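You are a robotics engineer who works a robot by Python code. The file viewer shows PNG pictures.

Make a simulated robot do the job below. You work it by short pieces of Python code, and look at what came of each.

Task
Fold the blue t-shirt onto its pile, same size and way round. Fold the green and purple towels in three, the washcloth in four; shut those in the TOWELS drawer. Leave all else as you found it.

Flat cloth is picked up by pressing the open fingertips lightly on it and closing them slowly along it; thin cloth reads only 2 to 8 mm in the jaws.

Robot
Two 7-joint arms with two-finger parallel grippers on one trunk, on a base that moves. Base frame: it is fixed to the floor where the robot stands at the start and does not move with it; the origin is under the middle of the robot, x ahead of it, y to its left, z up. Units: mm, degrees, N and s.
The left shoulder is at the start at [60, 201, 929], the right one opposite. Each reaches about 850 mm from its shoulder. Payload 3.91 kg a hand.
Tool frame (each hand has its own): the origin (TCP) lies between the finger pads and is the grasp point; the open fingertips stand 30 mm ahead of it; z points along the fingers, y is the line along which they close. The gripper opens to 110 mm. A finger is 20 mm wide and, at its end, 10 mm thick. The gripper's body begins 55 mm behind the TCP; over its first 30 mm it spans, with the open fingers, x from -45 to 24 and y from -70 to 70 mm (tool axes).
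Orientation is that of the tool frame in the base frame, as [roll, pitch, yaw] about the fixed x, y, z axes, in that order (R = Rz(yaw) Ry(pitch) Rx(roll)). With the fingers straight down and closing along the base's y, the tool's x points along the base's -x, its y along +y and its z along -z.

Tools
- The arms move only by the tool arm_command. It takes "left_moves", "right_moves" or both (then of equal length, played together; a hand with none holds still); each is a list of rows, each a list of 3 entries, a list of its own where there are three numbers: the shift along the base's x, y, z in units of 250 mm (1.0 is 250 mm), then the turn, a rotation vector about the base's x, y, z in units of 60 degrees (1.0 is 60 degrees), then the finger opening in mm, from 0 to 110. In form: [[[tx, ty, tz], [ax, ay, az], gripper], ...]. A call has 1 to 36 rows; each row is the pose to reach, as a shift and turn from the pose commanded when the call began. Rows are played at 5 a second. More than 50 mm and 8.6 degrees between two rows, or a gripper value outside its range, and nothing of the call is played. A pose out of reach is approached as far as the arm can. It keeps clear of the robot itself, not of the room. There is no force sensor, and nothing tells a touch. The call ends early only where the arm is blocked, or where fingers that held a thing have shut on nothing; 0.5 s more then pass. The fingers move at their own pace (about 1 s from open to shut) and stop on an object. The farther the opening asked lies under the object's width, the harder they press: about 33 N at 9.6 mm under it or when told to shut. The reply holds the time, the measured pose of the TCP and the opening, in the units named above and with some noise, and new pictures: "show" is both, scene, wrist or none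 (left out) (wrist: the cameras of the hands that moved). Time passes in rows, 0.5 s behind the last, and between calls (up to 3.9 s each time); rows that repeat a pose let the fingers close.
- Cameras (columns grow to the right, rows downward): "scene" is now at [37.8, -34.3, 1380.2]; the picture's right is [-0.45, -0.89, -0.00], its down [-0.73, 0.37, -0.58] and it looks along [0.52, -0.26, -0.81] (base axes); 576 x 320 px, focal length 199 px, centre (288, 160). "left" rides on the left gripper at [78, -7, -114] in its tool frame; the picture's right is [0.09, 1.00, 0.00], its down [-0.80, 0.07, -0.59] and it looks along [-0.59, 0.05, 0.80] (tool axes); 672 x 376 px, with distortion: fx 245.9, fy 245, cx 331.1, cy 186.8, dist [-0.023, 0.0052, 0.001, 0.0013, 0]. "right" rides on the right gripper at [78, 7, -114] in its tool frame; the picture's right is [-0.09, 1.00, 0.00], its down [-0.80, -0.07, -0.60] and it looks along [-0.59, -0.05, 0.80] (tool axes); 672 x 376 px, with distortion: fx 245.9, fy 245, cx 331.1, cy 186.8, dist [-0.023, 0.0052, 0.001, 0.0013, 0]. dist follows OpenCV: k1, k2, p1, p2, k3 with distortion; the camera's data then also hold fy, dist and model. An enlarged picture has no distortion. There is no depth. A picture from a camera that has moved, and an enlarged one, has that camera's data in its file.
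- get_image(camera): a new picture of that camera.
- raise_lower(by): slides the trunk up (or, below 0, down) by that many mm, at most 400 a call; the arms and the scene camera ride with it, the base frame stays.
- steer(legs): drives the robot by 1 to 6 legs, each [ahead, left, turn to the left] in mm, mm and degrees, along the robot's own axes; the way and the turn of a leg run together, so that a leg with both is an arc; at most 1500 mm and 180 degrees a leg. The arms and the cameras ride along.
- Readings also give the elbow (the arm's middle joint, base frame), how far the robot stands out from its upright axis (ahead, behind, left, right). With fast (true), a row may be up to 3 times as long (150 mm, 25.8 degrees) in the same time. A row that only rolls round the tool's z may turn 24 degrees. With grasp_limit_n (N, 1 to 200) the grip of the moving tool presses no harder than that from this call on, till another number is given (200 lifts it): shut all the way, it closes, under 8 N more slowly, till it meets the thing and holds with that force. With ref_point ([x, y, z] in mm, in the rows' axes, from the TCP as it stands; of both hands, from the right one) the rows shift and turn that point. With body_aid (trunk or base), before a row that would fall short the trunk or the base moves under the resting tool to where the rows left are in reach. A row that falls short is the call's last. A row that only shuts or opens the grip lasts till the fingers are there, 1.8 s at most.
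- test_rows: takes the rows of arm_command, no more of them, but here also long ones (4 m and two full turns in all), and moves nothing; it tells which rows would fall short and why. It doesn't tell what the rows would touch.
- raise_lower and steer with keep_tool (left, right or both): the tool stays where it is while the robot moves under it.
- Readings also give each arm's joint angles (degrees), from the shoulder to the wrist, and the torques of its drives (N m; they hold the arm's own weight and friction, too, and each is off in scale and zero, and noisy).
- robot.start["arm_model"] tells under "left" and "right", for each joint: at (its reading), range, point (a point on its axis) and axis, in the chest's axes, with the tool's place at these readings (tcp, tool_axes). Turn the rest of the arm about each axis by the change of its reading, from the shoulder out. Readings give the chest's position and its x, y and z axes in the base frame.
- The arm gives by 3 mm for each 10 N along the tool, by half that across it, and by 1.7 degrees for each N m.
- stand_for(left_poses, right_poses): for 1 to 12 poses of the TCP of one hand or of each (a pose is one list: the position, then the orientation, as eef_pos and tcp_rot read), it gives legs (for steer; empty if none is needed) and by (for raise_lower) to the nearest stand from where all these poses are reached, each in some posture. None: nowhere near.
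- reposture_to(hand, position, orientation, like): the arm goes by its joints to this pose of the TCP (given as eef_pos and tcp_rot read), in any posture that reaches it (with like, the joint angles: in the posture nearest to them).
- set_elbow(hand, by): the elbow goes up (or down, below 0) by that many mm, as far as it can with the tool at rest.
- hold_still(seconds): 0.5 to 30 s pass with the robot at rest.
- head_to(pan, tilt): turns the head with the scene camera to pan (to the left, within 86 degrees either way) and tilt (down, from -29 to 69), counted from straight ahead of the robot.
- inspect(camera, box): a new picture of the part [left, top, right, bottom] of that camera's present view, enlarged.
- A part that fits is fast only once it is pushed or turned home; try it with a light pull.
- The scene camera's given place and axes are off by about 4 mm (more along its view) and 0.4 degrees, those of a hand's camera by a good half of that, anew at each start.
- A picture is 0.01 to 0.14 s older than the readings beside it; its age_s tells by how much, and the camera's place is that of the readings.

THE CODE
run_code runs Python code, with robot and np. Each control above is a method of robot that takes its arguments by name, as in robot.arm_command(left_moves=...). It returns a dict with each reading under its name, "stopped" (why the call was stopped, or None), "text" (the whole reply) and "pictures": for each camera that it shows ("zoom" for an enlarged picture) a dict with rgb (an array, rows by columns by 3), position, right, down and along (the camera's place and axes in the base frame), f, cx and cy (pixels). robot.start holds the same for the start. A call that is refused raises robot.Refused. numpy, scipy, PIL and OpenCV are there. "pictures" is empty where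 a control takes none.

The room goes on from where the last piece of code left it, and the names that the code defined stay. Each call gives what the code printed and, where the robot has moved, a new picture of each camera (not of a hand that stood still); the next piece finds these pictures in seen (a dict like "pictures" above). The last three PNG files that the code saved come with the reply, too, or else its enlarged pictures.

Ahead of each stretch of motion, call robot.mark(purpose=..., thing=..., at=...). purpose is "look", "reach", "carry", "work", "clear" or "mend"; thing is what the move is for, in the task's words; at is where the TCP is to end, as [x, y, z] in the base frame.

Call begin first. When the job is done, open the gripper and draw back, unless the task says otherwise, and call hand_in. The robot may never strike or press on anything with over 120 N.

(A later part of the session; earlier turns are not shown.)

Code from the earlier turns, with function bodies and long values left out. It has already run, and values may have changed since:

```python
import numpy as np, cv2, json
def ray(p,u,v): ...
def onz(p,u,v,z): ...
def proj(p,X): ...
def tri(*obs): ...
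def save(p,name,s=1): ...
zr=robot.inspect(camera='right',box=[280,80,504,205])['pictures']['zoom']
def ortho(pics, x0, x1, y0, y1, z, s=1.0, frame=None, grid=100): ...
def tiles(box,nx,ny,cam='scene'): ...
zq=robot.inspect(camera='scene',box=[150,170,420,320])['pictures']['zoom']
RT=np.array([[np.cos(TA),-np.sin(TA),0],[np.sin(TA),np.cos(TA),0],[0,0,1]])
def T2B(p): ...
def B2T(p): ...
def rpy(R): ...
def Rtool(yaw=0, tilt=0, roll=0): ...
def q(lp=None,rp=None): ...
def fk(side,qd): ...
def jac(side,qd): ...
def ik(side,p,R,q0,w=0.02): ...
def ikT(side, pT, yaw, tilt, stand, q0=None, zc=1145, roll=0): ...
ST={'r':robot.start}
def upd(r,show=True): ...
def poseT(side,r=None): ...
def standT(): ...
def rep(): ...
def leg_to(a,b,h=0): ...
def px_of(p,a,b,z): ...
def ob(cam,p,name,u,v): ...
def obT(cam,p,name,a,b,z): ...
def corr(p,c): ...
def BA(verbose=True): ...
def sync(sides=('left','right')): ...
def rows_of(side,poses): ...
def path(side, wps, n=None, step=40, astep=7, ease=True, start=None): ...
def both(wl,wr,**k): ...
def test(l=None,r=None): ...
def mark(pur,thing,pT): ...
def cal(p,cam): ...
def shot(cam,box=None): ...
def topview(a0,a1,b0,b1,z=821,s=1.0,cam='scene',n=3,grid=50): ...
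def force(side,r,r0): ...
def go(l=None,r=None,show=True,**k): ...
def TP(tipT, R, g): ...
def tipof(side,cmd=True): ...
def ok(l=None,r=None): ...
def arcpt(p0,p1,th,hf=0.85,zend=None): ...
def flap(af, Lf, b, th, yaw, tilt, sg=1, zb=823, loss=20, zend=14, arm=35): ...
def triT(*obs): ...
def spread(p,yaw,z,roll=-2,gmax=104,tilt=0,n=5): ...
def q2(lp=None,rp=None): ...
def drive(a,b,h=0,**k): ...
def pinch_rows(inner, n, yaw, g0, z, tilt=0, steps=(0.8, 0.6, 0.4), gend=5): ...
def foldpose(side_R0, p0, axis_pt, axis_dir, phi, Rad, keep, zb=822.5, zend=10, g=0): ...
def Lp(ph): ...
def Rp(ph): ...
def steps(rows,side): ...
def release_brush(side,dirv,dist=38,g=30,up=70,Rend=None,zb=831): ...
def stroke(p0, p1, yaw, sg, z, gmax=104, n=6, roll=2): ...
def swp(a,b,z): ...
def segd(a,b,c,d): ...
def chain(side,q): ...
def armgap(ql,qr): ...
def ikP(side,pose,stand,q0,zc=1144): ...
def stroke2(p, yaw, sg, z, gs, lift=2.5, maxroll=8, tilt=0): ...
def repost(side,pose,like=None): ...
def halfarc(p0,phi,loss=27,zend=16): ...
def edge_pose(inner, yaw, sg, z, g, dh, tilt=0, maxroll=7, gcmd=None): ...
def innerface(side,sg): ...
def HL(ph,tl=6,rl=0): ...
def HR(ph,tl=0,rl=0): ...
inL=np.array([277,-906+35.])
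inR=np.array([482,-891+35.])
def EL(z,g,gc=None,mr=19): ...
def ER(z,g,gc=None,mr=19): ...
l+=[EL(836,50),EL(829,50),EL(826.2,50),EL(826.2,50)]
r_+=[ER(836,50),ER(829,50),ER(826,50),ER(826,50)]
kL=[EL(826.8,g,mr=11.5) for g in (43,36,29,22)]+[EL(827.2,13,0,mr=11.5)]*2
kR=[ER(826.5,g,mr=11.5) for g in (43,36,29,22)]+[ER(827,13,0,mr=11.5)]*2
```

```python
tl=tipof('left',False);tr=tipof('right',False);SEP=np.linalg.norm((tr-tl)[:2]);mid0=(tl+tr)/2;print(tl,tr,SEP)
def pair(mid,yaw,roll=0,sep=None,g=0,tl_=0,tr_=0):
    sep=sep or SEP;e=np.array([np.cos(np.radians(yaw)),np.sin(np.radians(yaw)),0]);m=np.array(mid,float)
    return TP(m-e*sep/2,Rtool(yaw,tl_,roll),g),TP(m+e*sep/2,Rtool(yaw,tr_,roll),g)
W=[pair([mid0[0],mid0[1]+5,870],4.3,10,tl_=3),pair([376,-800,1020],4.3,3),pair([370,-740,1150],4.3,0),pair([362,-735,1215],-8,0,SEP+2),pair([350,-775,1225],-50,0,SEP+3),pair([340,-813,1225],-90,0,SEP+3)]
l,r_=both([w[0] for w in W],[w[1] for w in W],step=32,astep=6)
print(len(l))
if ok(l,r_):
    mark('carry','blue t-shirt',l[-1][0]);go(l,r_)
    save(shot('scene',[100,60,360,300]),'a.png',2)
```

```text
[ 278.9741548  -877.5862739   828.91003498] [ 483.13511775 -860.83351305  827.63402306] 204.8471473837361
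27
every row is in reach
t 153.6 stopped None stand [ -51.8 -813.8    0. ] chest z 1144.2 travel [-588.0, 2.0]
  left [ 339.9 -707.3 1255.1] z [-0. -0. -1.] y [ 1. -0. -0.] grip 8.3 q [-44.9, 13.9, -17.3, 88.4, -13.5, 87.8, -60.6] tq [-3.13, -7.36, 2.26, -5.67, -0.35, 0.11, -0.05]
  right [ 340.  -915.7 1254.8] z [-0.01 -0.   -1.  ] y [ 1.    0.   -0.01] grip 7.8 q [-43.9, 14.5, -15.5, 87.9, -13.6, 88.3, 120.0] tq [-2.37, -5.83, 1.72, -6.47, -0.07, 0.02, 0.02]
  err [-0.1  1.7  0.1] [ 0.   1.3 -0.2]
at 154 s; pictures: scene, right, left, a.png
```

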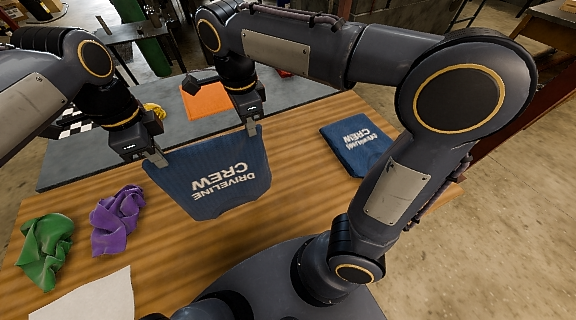

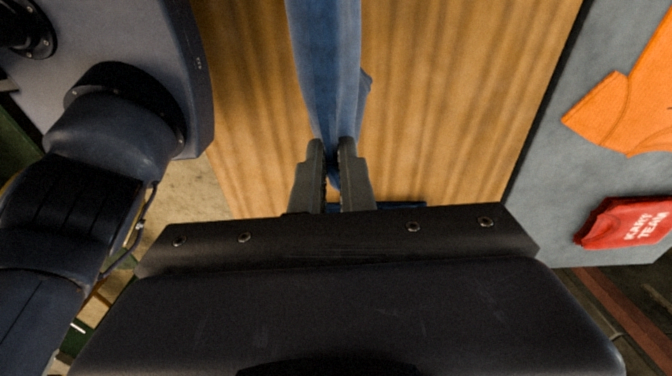

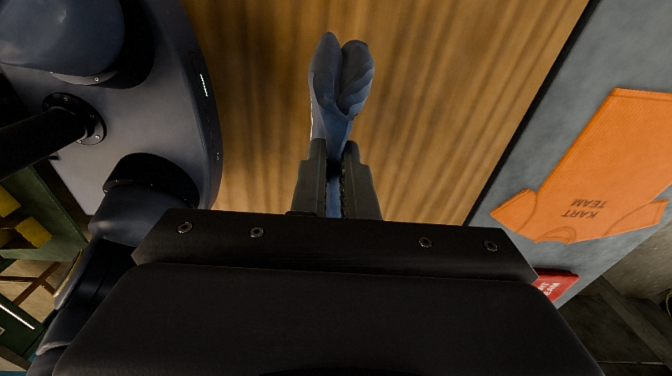

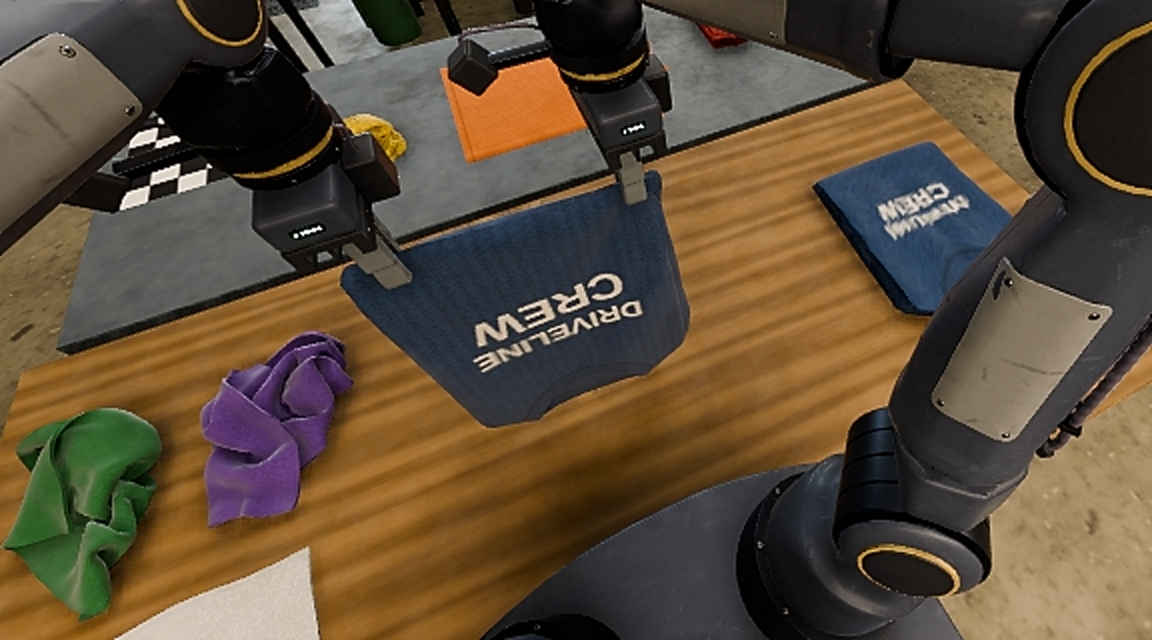

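```python
zq_=cal(zq,'scene')
print('left leg foot',[B2T(onz(zq_,u/2,v/2,0)).round() for u,v in [(415,241),(440,236)]],[B2T(onz(cal(zr,'right'),u/2,v/2,0)).round() for u,v in [(841,65),(862,10),(912,15)]])
sc=shot('scene',[100,60,360,300])
def ona(p,u,v,a):
    o,d=ray(p,u,v);o=B2T(o);d=RT.T@d;return (o+d*(a-o[0])/d[0]).round()
for u,v in [(535,421),(648,374),(486,427),(688,335),(342,272),(660,172)]: print(ona(sc,u/2,v/2,328))
for a0,b0 in [(535,-1447)]:
    pl,pr=pair([a0,b0,865],-90);print(q2([pl],[pr]))
    pl,pr=pair([a0+100,b0,865],-90);print(q2([pl],[pr]))
    pl,pr=pair([a0+100,b0-150,865],-90);print(q2([pl],[pr]))
```

```text
left leg foot [array([16., -5.,  0.]), array([ 16., -46.,   0.])] [array([ 53., -44.,   0.]), array([ 17., -43.,   0.]), array([15., -9.,  0.])]
[ 328. -712.  876.]
[ 328. -877.  868.]
[ 328. -661.  919.]
[ 328. -945.  932.]
[ 328. -680. 1259.]
[ 328. -942. 1250.]
legs: [[75.0, -450.0, 0.0], [0.0, 0.0, -15.0]] by: 0.0 -> [   23. -1264.]
legs: [[75.0, -450.0, 0.0], [0.0, 0.0, -15.0]] by: 0.0 -> [   23. -1264.]
legs: [[525.0, -1200.0, 0.0]] by: 0.0 -> [  473. -2014.]
at 159 s; pictures: scene, 649_zoom.png
```

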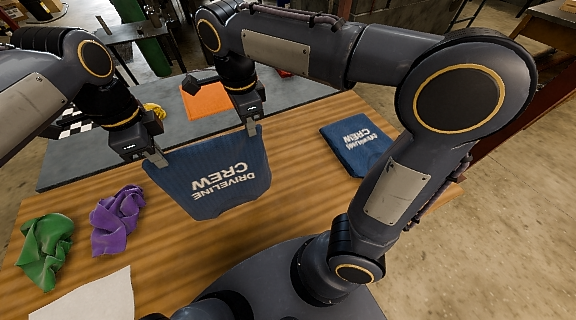

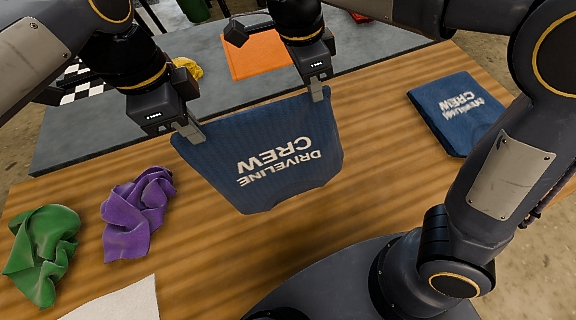

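```python
mark('carry','blue t-shirt',[370,-1200,1255])
drive(-25,-1305,0)
save(topview(100,700,-1700,-1150,z=850,s=1.6),'a.png')
BP=-1448
W=[pair([300,-1400,1228],-90,0,SEP+3),pair([222,BP,1222],-90,0,SEP+3)]
l,r_=both([w[0] for w in W],[w[1] for w in W],step=22)
lay=[pair([a,BP,z],-90,np.interp(a,[222,545],[0,-12]),SEP+3) for a,z in [(218,1210),(228,1192),(250,1169),(278,1141),(308,1111),(338,1081),(368,1051),(398,1021),(428,991),(458,961),(486,933),(511,908),(530,888),(541,876),(545,870)]]
ok(l+[w[0] for w in lay],r_+[w[1] for w in lay])
```

```text
t 162.0 stopped None stand [  -24.5 -1305.1     0.4] chest z 1144.2 travel [-588.0, 2.0]
  left [  367.8 -1198.7  1255.2] z [ 0. -0. -1.] y [1.   0.01 0.  ] grip 8.3 q [-44.9, 13.9, -17.3, 88.4, -13.5, 87.9, -60.6] tq [-3.26, -6.23, 2.17, -5.96, -0.15, -0.05, -0.17]
  right [  368.9 -1406.6  1255. ] z [-0.01 -0.   -1.  ] y [ 1.    0.01 -0.01] grip 7.8 q [-43.9, 14.5, -15.5, 87.9, -13.6, 88.2, 120.0] tq [-1.93, -6.35, 1.44, -6.34, -0.18, 0.05, 0.01]
every row is in reach
at 163 s; pictures: scene, right, left, a.png
```

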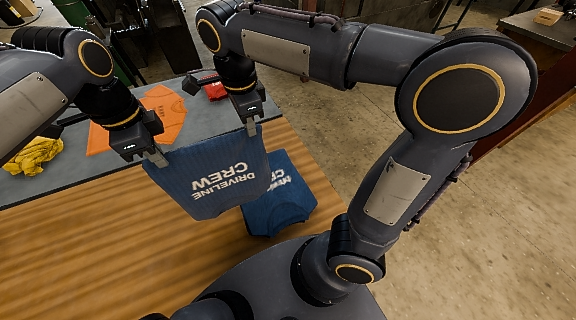

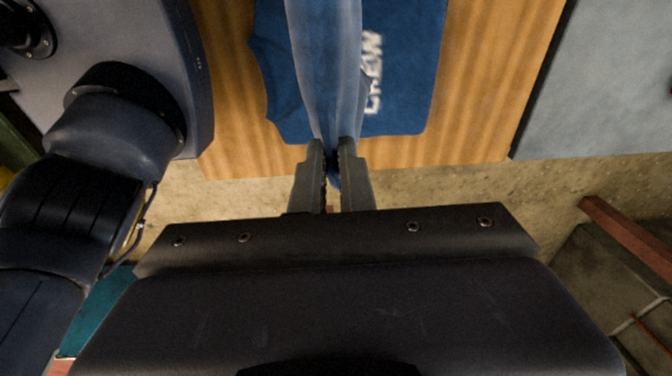

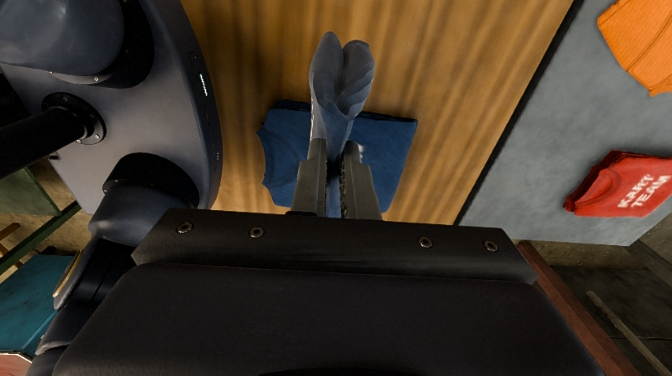

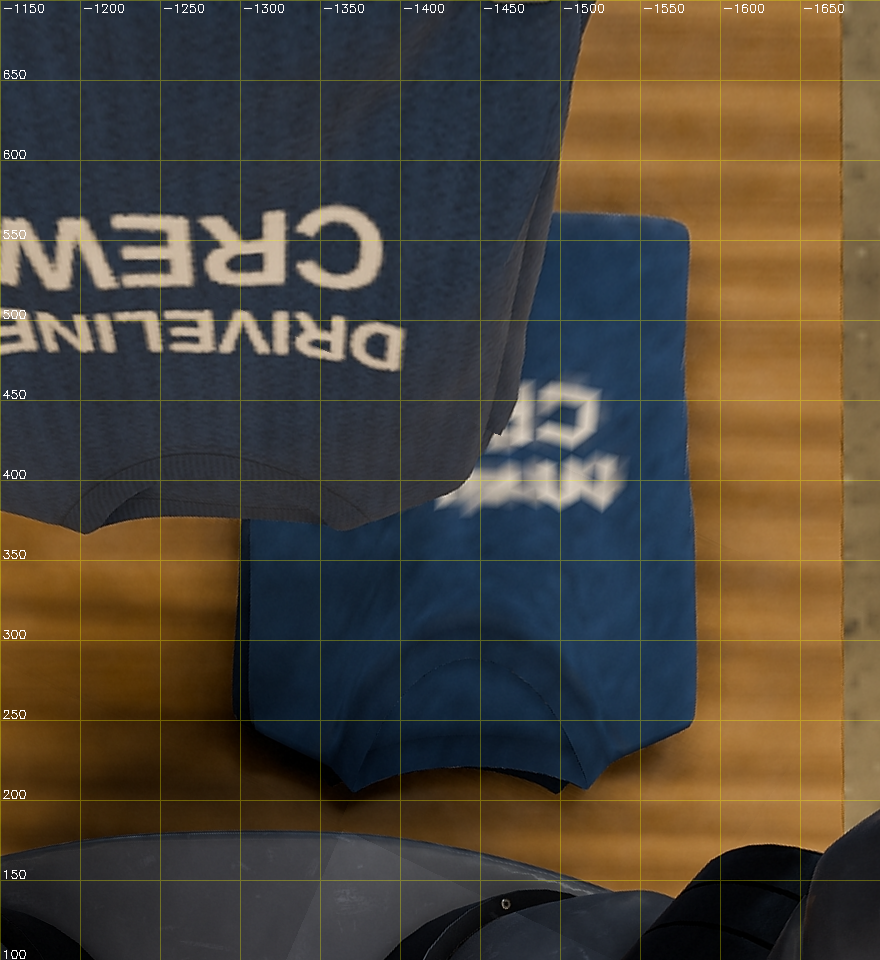

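```python
mark('carry','blue t-shirt',[545,BP,900])
go(l+[w[0] for w in lay[:7]],r_+[w[1] for w in lay[:7]])
save(topview(100,700,-1700,-1150,z=860,s=1.6),'a.png')
```

```text
t 167.8 stopped None stand [  -24.5 -1305.2     0.4] chest z 1144.1 travel [-588.0, 2.0]
  left [  372.1 -1345.4  1080.5] z [-0.09  0.   -1.  ] y [ 1.    0.   -0.09] grip 8.3 q [-45.2, 40.0, -10.3, 92.8, -7.1, 64.3, -48.9] tq [-2.89, -13.19, 1.24, -5.03, -0.25, 0.18, -0.15]
  right [  370.7 -1553.7  1079.9] z [-0.09  0.   -1.  ] y [ 1.   -0.   -0.09] grip 7.8 q [-28.0, 18.1, -32.4, 108.9, -12.4, 60.4, 94.4] tq [-2.95, -6.46, 1.35, -5.16, -0.04, 0.09, 0.05]
  err [ 1.3 -1.4 -0.4] [-0.2 -1.8 -1. ]
at 170 s; pictures: scene, right, left, a.png
```

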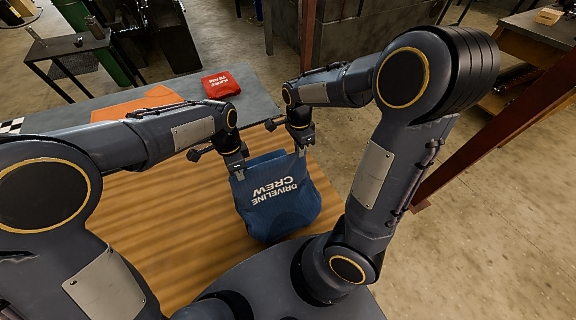

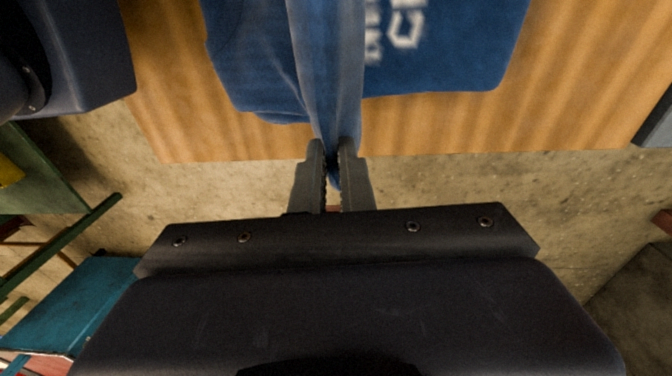

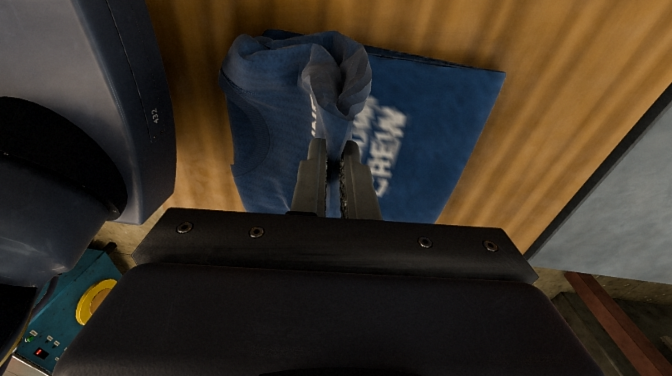

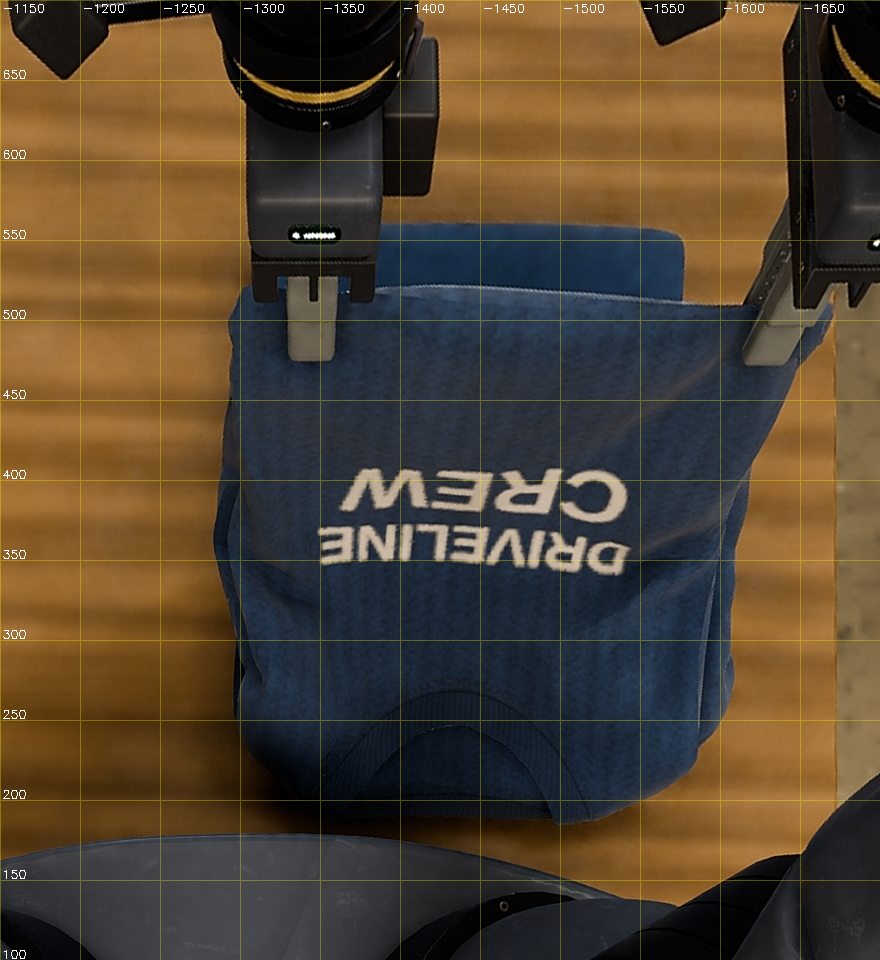

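```python
go([w[0] for w in lay[7:]],[w[1] for w in lay[7:]])
save(topview(100,700,-1700,-1150,z=872,s=1.6),'a.png')
```

```text
t 176.5 stopped None stand [  -24.6 -1305.2     0.4] chest z 1144.4 travel [-588.0, 2.0]
  left [  551.5 -1345.7   901.8] z [-0.22 -0.   -0.98] y [ 0.98 -0.   -0.22] grip 7.7 q [-24.0, 82.0, -9.2, 41.2, -4.3, 76.3, -65.3] tq [-4.13, -18.01, -0.64, -5.42, -0.71, -1.01, -0.08]
  right [  550.1 -1553.7   900.1] z [-0.21  0.   -0.98] y [ 0.98  0.   -0.21] grip 8.5 q [-5.7, 64.8, -24.2, 62.7, 1.1, 64.6, 84.7] tq [-5.45, -15.0, 0.02, -5.48, -0.02, -0.49, -0.01]
  err [ 0.2 -1.7  2.5] [-1.1 -1.8  0.8]
at 178 s; pictures: scene, right, left, a.png
```

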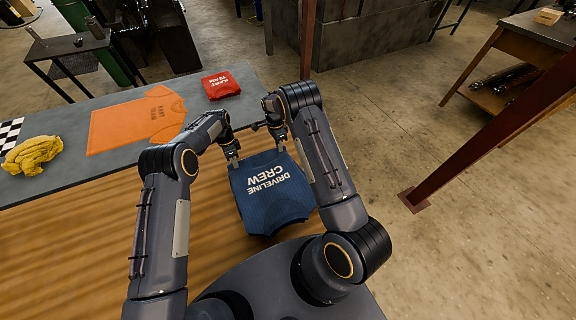

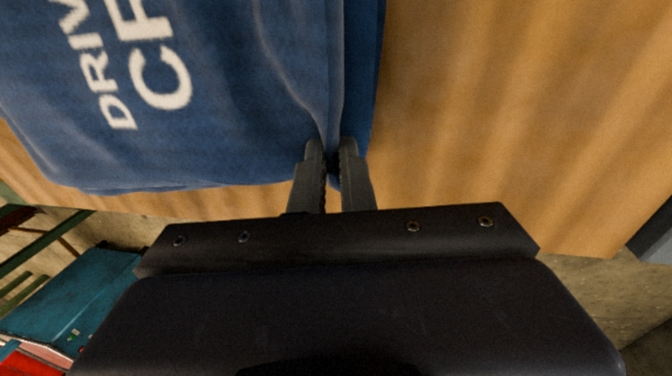

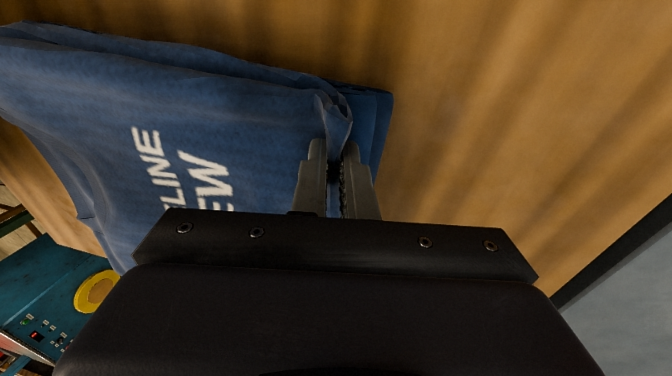

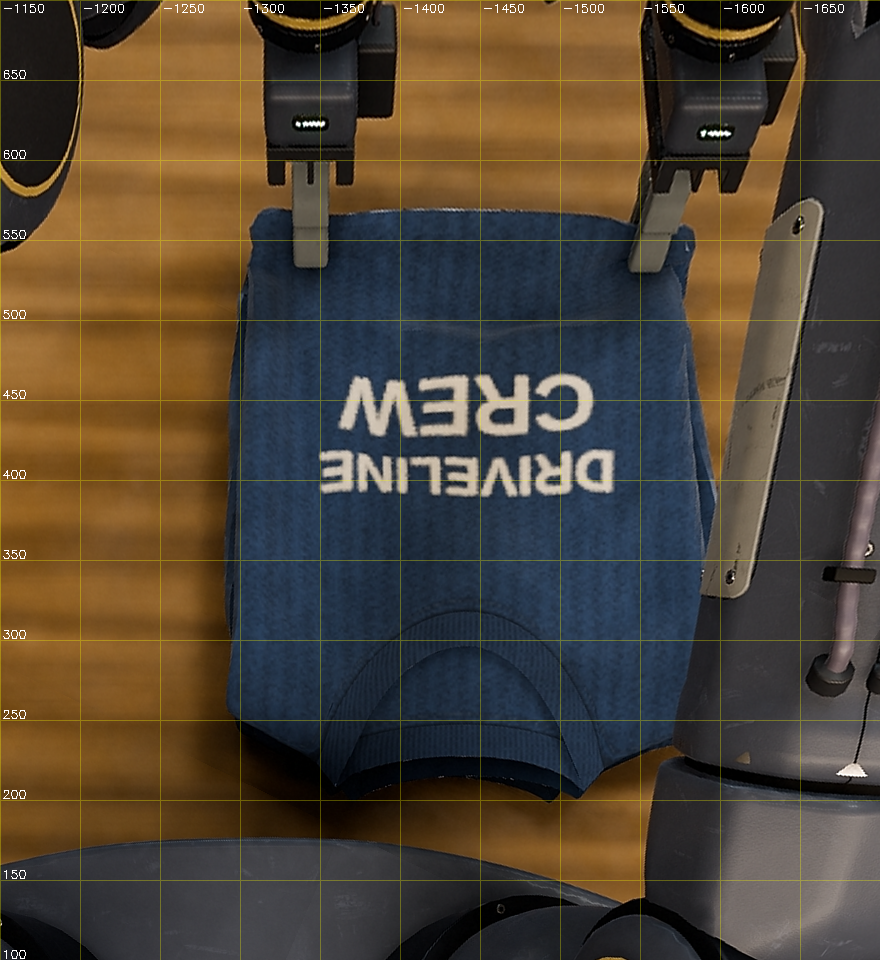

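```python
W=[pair([548,BP,873],-90,-12,SEP+3,g=16),pair([560,BP,874],-90,-9,SEP+3,g=44),pair([561,BP,876],-90,-8,SEP+3,g=48),pair([561,BP,900],-90,-6,SEP+3,g=48),pair([558,BP,935],-90,-3,SEP+3,g=48),pair([550,BP,965],-90,0,SEP+3,g=48)]
l=[w[0] for w in W];r_=[w[1] for w in W]
if ok(l,r_):
    mark('clear','blue t-shirt',l[-1][0]);go(l,r_)
    save(topview(100,700,-1700,-1150,z=872,s=1.6),'a.png')
    save(shot('scene',[215,140,335,245]),'b.png',2)
```

```text
every row is in reach
t 180.0 stopped None stand [  -24.5 -1305.2     0.4] chest z 1144.3 travel [-588.0, 2.0]
  left [  550.4 -1345.4   994.4] z [-0.  0. -1.] y [ 1. -0. -0.] grip 47.5 q [-31.2, 65.4, -11.6, 58.7, -8.2, 65.4, -60.9] tq [-5.78, -20.13, 1.26, -5.54, -0.16, -0.08, -0.05]
  right [  550.5 -1553.3   994.4] z [-0.    0.01 -1.  ] y [ 1. -0. -0.] grip 48.3 q [-12.4, 48.8, -26.2, 75.7, -0.4, 56.6, 85.3] tq [-5.81, -13.8, 0.46, -5.66, 0.06, 0.04, 0.04]
  err [ 0.4 -1.3 -0.6] [ 0.5 -1.4 -0.6]
at 180 s; pictures: scene, right, left, a.png, b.png
```

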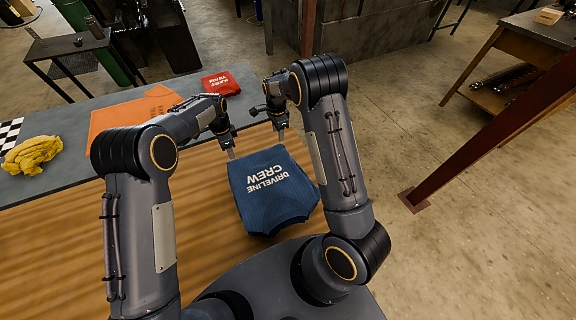

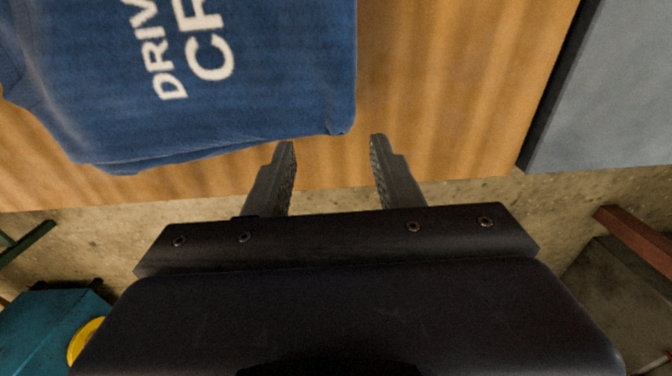

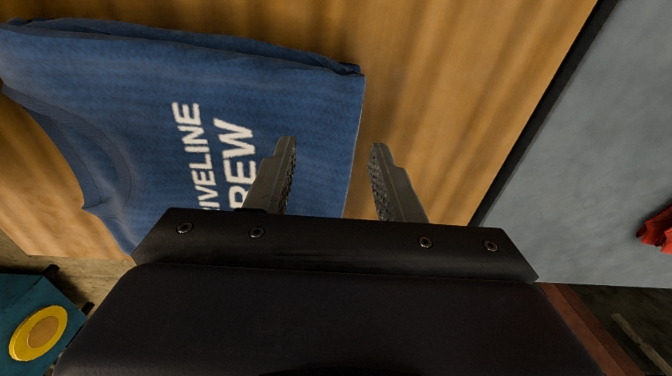

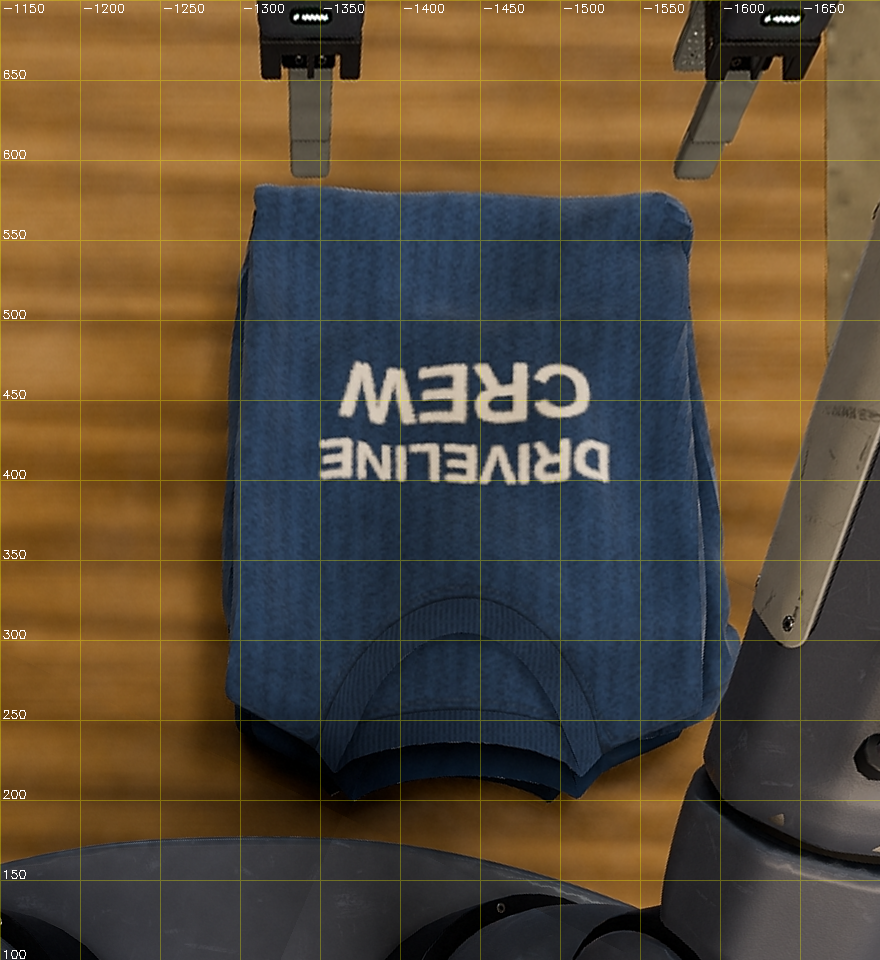

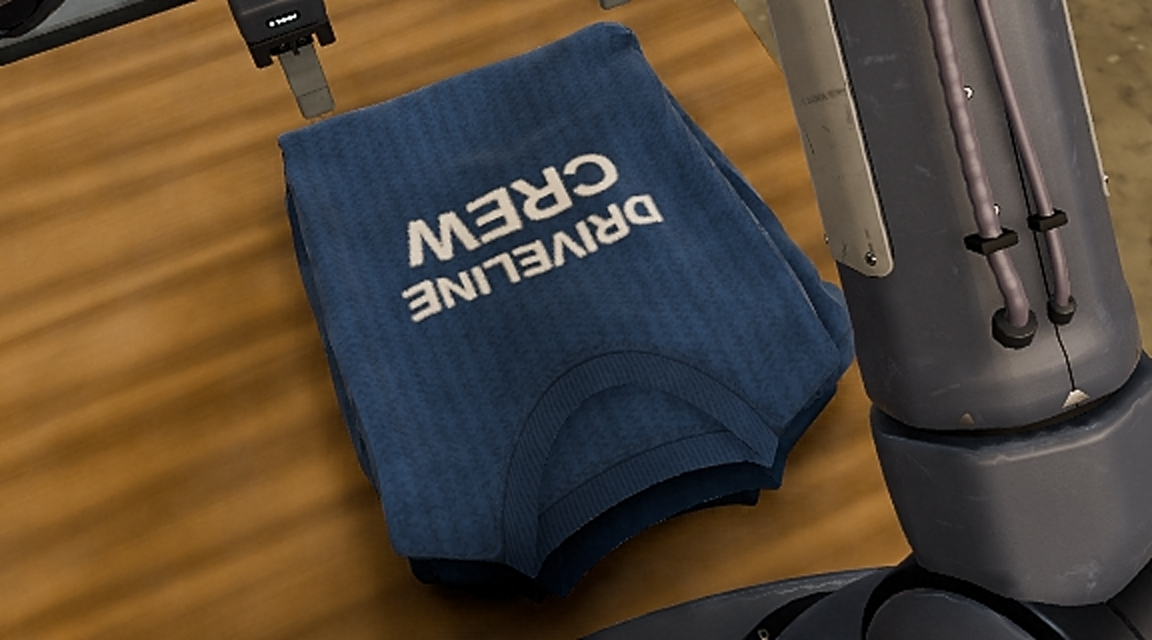

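```python
sb=shot('scene',[215,140,335,245]);cr=shot('right',[0,40,380,230]);cl=shot('left',[0,0,400,260]);save(cr,'a.png',2);save(cl,'b.png',2)
```

```text
at 180 s; pictures: a.png, b.png
```

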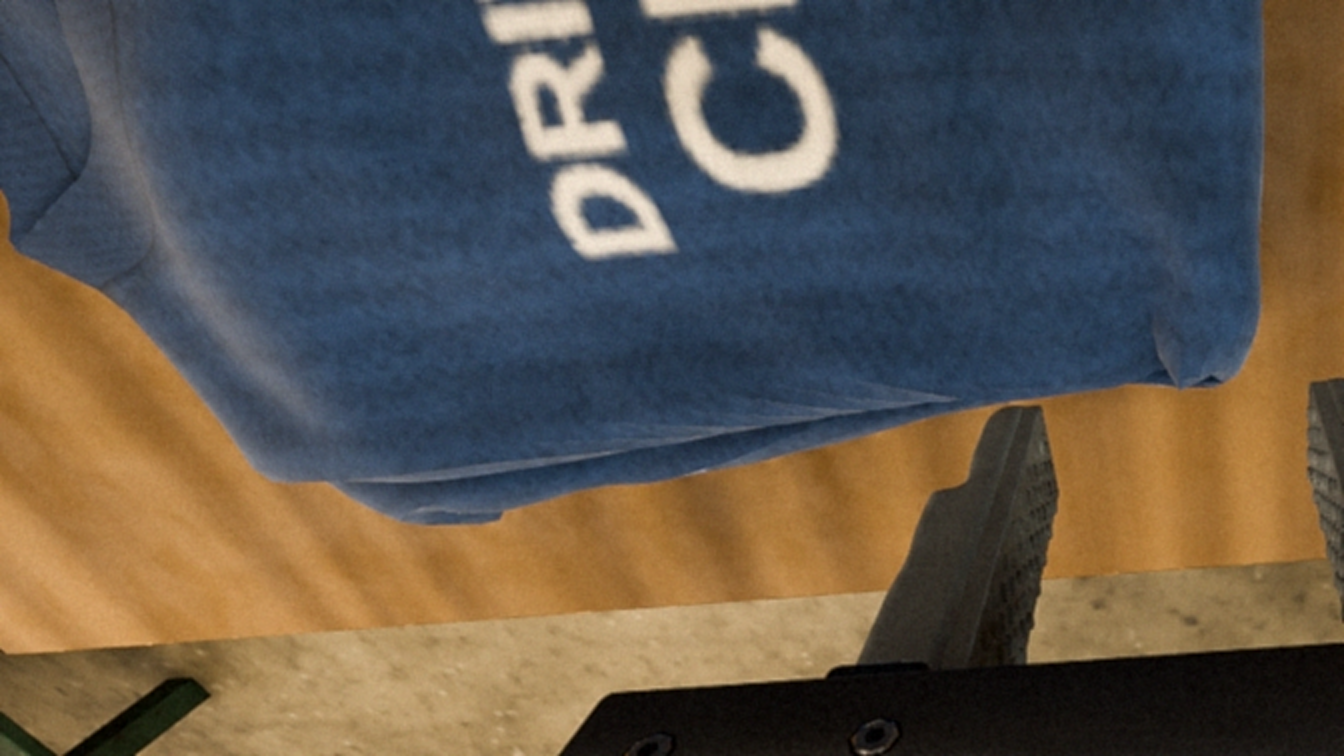

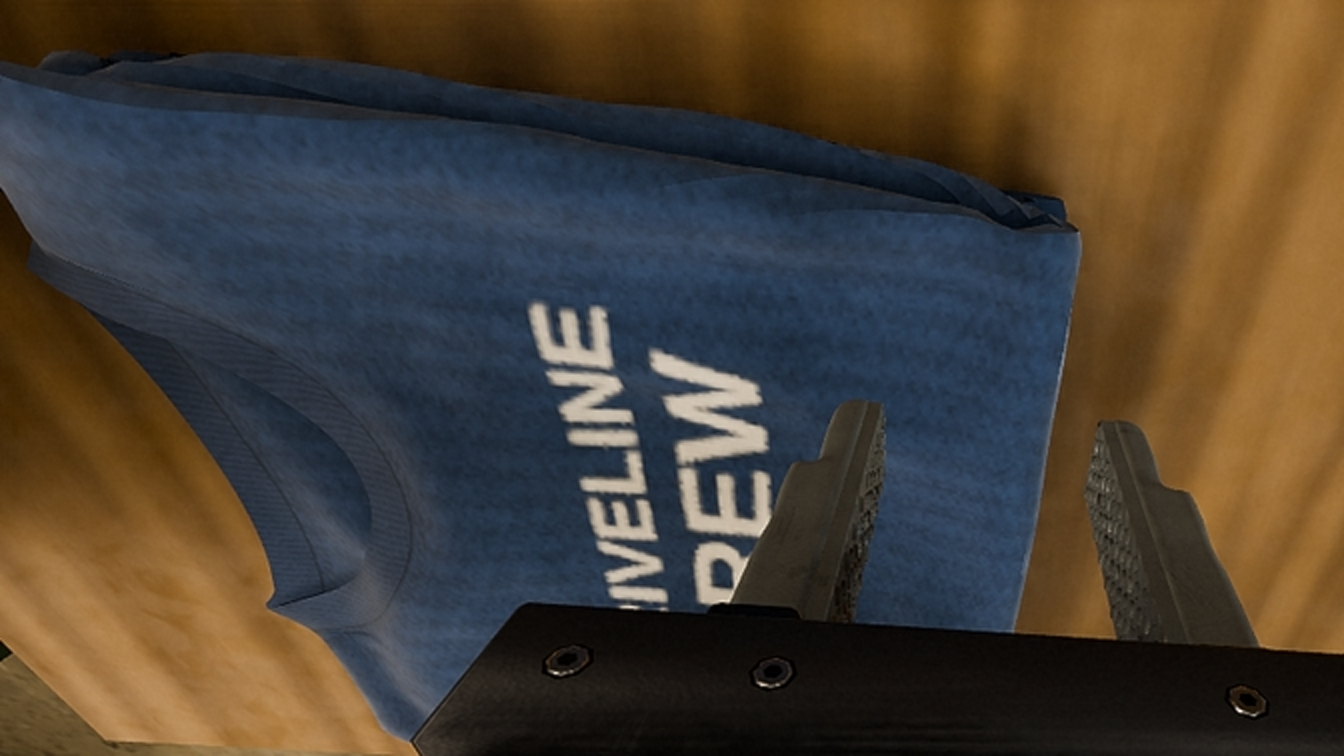

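```python
print('collar R',triT((cr,12,246),(cl,267,605),(sb,773,468)))
print('collar L',triT((cl,28,270),(sb,535,577)))
print('shoulder R',triT((cr,264,474),(sb,840,362)))
print('hem bulge R',triT((cr,501,514),(sb,824,283)), triT((cr,410,521),(sb,854,330)))
print('far L',triT((cl,1080,232),(sb,280,135)))
print('far R',triT((cr,1222,379),(sb,633,32)))
print('D',triT((cr,677,251),(sb,663,221)),'E',triT((cl,529,303),(sb,414,322)))
for z in (860,870,880): print(z,[B2T(onz(cl,u/2,v/2,z)).round() for u,v in [(55,53),(230,53),(690,110)]],[B2T(onz(sb,u/2,v/2,z)).round() for u,v in [(396,553),(352,455),(312,310)]])
```

```text
collar R (array([  217.4, -1515.8,   860. ]), [2.2, 1.7, 1.1])
collar L (array([  220.2, -1360. ,   862. ]), [0.4, 0.4])
shoulder R (array([  254. , -1584.5,   875. ]), [0.2, 0.2])
hem bulge R (array([  311.6, -1609.4,   864.8]), [1.6, 1.6]) (array([  274.4, -1611.2,   861.2]), [1.8, 1.8])
far L (array([  578. , -1313. ,   880.5]), [0.7, 0.7])
far R (array([  562.9, -1583.9,   866.2]), [0.7, 0.7])
D (array([  405.9, -1533.3,   856.9]), [0.4, 0.4]) E (array([  398.7, -1351. ,   876.7]), [1.0, 1.0])
860 [array([  271., -1295.,   860.]), array([  323., -1290.,   860.]), array([  456., -1293.,   860.])] [array([  269., -1291.,   860.]), array([  338., -1285.,   860.]), array([  445., -1292.,   860.])]
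870 [array([  282., -1294.,   870.]), array([  331., -1289.,   870.]), array([  459., -1292.,   870.])] [array([  266., -1291.,   870.]), array([  334., -1286.,   870.]), array([  440., -1292.,   870.])]
880 [array([  293., -1293.,   880.]), array([  340., -1288.,   880.]), array([  463., -1291.,   880.])] [array([  262., -1292.,   880.]), array([  329., -1287.,   880.]), array([  434., -1293.,   880.])]
at 180 s; pictures: none, as the robot has not moved
```

```python
R=Rtool(-90)
l,r_=both([TP([400,-1275,935],R,104),TP([345,-1262,885],R,104),TP([345,-1262,850],R,104)],[TP([380,-1625,935],R,60),TP([322,-1640,885],R,60),TP([322,-1640,850],R,60)],step=38)
pL=[TP([345,b,850],R,104) for b in (-1270,-1279,-1287,-1293,-1295)];pR=[TP([322,b,850],R,60) for b in (-1629,-1618,-1607,-1599,-1596)]
oL=[TP([345,-1285,851],R,104),TP([345,-1268,865],R,104),TP([345,-1255,900],R,100),TP([350,-1240,940],R,90)];oR=[TP([322,-1606,851],R,60),TP([322,-1626,865],R,60),TP([325,-1640,900],R,60),TP([335,-1640,940],R,60)]
if ok(l+pL+oL,r_+pR+oR):
    mark('work','blue t-shirt',pL[-1][0]);go(l+pL,r_+pR)
    mark('clear','blue t-shirt',oL[-1][0]);go(oL,oR)
    save(topview(100,700,-1700,-1150,z=866,s=1.6,cam='left'),'a.png')
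    save(topview(100,700,-1700,-1150,z=866,s=1.6,cam='right'),'b.png')
    save(topview(100,700,-1700,-1150,z=866,s=1.6),'c.png')
```

```text
every row is in reach
t 182.8 stopped None stand [  -24.6 -1305.2     0.4] chest z 1143.9 travel [-588.0, 2.0]
  left [  344.9 -1294.3   879.8] z [-0.    0.01 -1.  ] y [ 1. -0. -0.] grip 103.6 q [-40.2, 58.1, -15.5, 111.9, -11.4, 22.0, -48.7] tq [-5.16, -14.93, 2.43, -3.26, 0.15, -0.67, 0.1]
  right [  322.1 -1598.6   879.9] z [ 0. -0. -1.] y [ 1. -0.  0.] grip 60.3 q [-4.7, 40.6, -29.7, 125.1, -1.4, 11.8, 74.0] tq [-5.33, -9.28, 2.55, -0.87, 0.56, 0.21, 0.23]
  err [-0.1  0.7 -0.2] [ 0.1 -2.6 -0.1]
t 184.5 stopped None stand [  -24.5 -1305.2     0.4] chest z 1144.4 travel [-588.0, 2.0]
  left [  350.3 -1240.8   970.1] z [-0.  0. -1.] y [ 1. -0. -0.] grip 89.7 q [-38.5, 39.6, -18.0, 116.8, -12.6, 33.9, -55.9] tq [-4.3, -10.68, 0.62, -2.65, -0.19, -0.2, -0.03]
  right [  335.2 -1640.9   969.9] z [ 0.  0. -1.] y [ 1. -0.  0.] grip 60.3 q [-9.7, 24.5, -36.9, 120.3, -7.1, 31.6, 72.4] tq [-3.08, -7.74, 0.64, -3.25, 0.02, -0.12, 0.01]
  err [ 0.3 -0.8  0.1] [ 0.2 -0.9 -0.1]
at 184 s; pictures: scene, right, left, a.png, b.png, c.png
```

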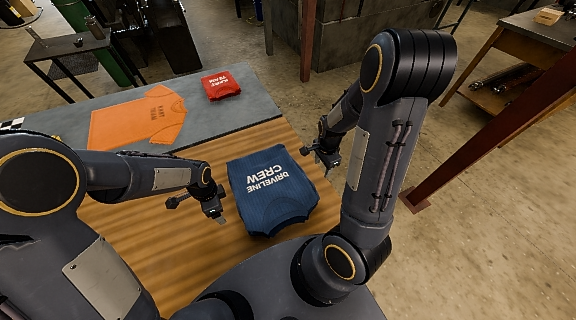

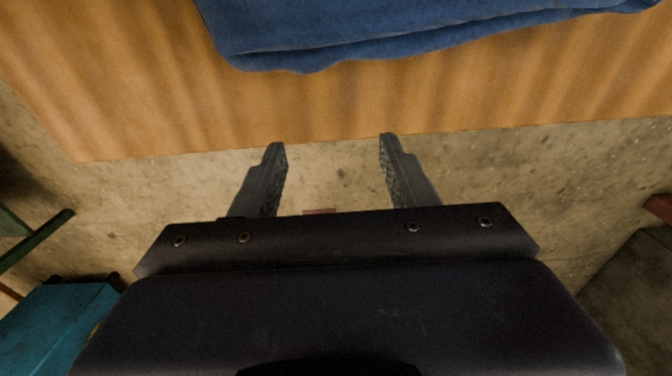

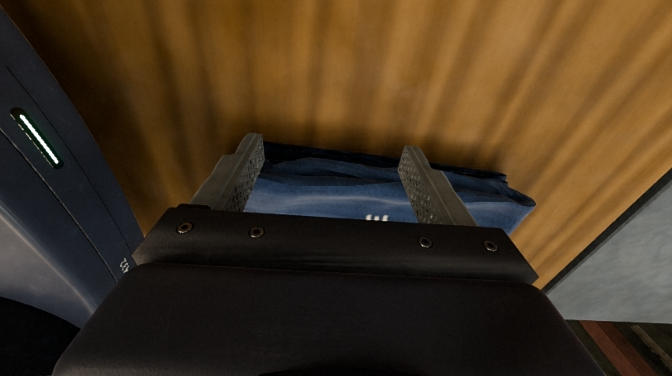

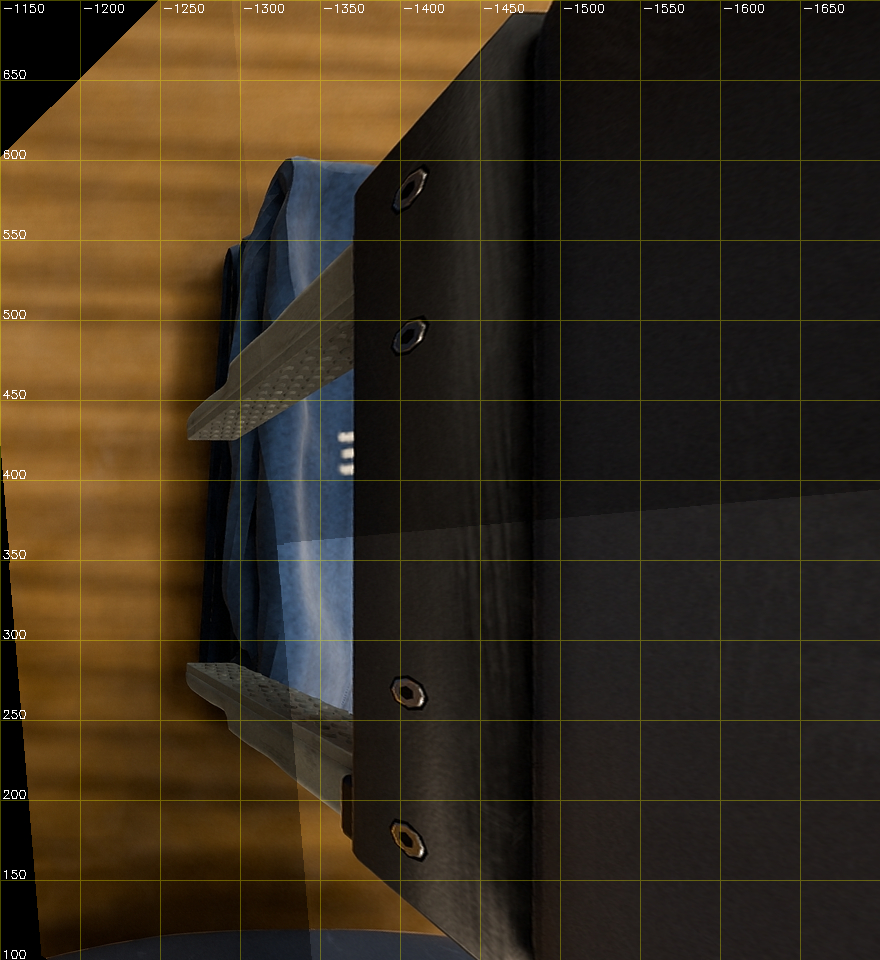

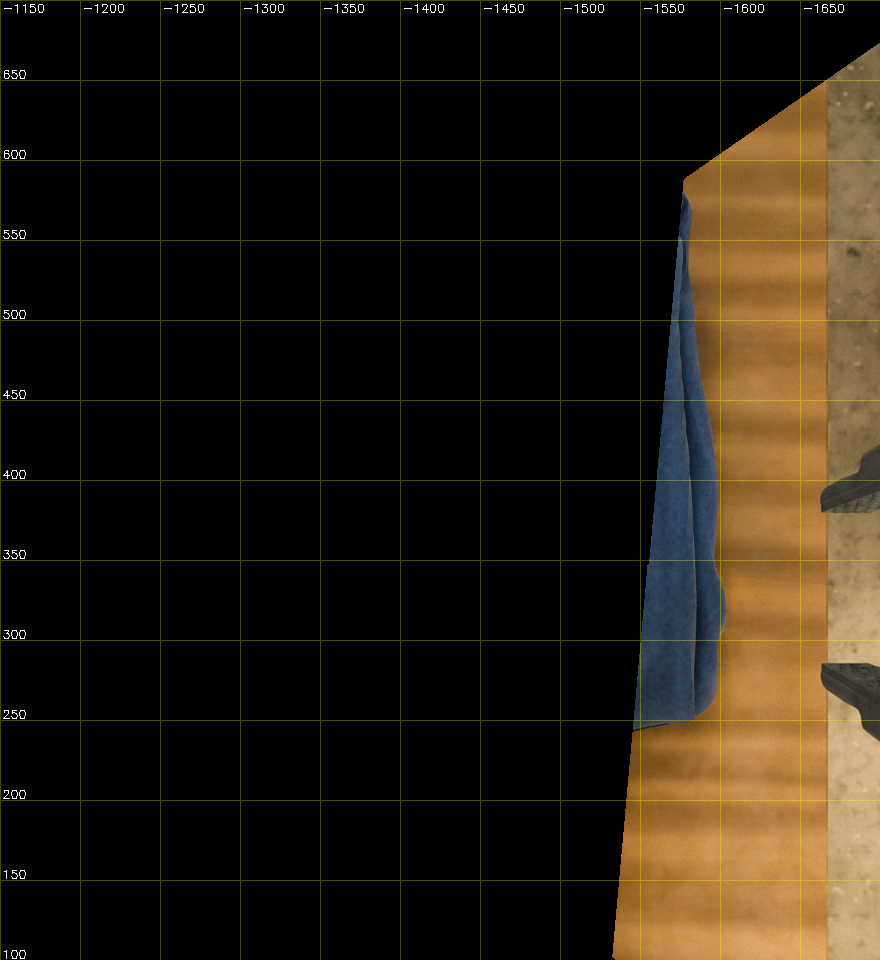

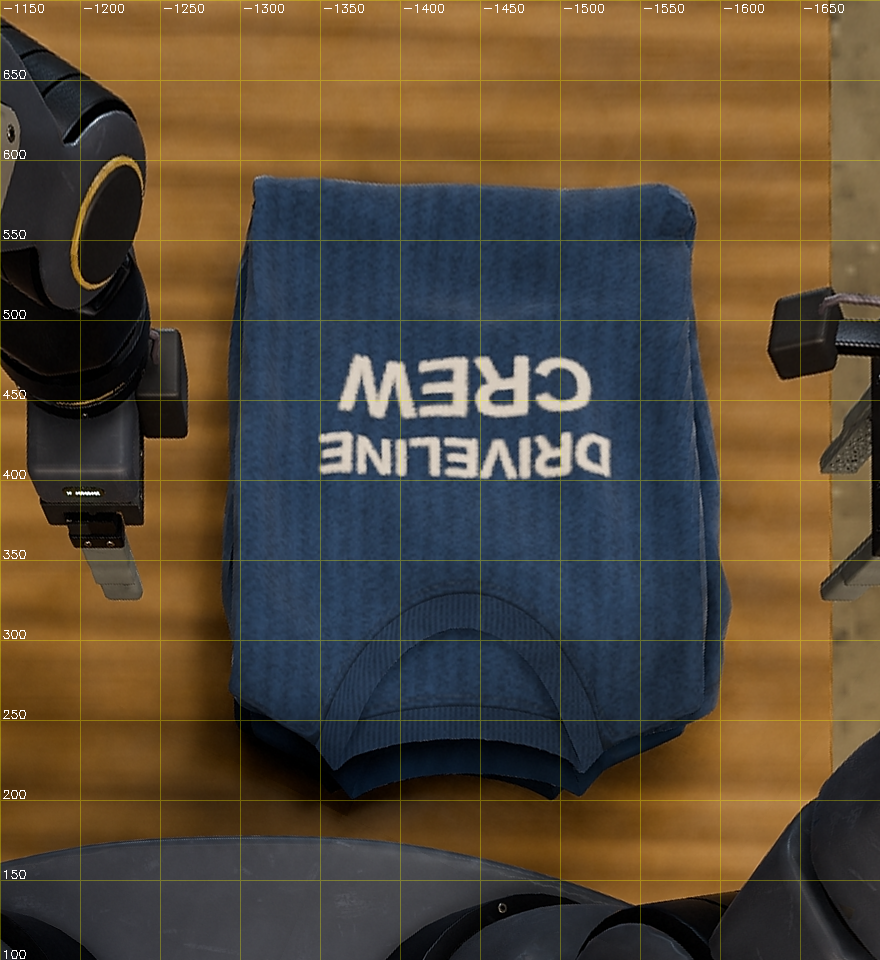

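```python
l,r_=both([TP([358,-1258,895],R,100),TP([358,-1266,860],R,100)],[TP([345,-1634,895],R,70),TP([345,-1626,857],R,70)],step=30)
pL=[TP([358,b,860],R,100) for b in (-1278,-1290,-1300,-1307,-1309)];pR=[TP([345,b,857],R,70) for b in (-1614,-1602,-1592,-1585,-1583)]
oL=[TP([358,-1297,861],R,100),TP([358,-1275,870],R,100),TP([358,-1255,905],R,100),TP([360,-1235,950],R,90)];oR=[TP([345,-1595,858],R,70),TP([345,-1618,868],R,70),TP([345,-1636,905],R,70),TP([350,-1636,950],R,70)]
if ok(l+pL+oL,r_+pR+oR):
    mark('work','blue t-shirt',pL[-1][0]);go(l+pL,r_+pR)
    mark('clear','blue t-shirt',oL[-1][0]);go(oL,oR)
    save(topview(100,700,-1700,-1150,z=866,s=1.6),'c.png')
```

```text
every row is in reach
t 186.7 stopped None stand [  -24.5 -1305.3     0.4] chest z 1144.4 travel [-588.0, 2.0]
  left [  358.4 -1310.3   890.7] z [ 0.  0. -1.] y [ 1. -0.  0.] grip 99.7 q [-41.0, 58.0, -15.0, 108.2, -10.4, 25.8, -48.8] tq [-3.96, -14.15, 1.82, -1.79, -0.04, 0.03, -0.16]
  right [  344.5 -1584.9   887.2] z [-0.01 -0.   -1.  ] y [ 1.    0.   -0.01] grip 69.7 q [-9.5, 42.0, -31.0, 121.4, 1.3, 16.4, 75.3] tq [-4.93, -9.69, 2.79, -1.81, 0.62, -0.19, 0.2]
  err [ 0.4 -1.3  0.7] [-0.5 -1.9  0.2]
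t 188.6 stopped None stand [  -24.6 -1305.2     0.4] chest z 1143.8 travel [-588.0, 2.0]
  left [  360.1 -1236.3   980. ] z [-0.  0. -1.] y [ 1. -0. -0.] grip 89.7 q [-37.8, 38.5, -18.2, 115.0, -12.2, 36.6, -57.5] tq [-3.69, -10.9, 1.1, -3.32, -0.15, -0.12, -0.07]
  right [  350.  -1636.5   979.7] z [-0.  0. -1.] y [1. 0. 0.] grip 69.4 q [-10.9, 24.5, -36.1, 117.7, -7.7, 34.6, 74.6] tq [-3.26, -7.93, 0.59, -4.05, -0.03, 0.06, -0.02]
  err [ 0.1 -1.3  0. ] [ 0.  -0.5 -0.3]
at 189 s; pictures: scene, right, left, c.png
```

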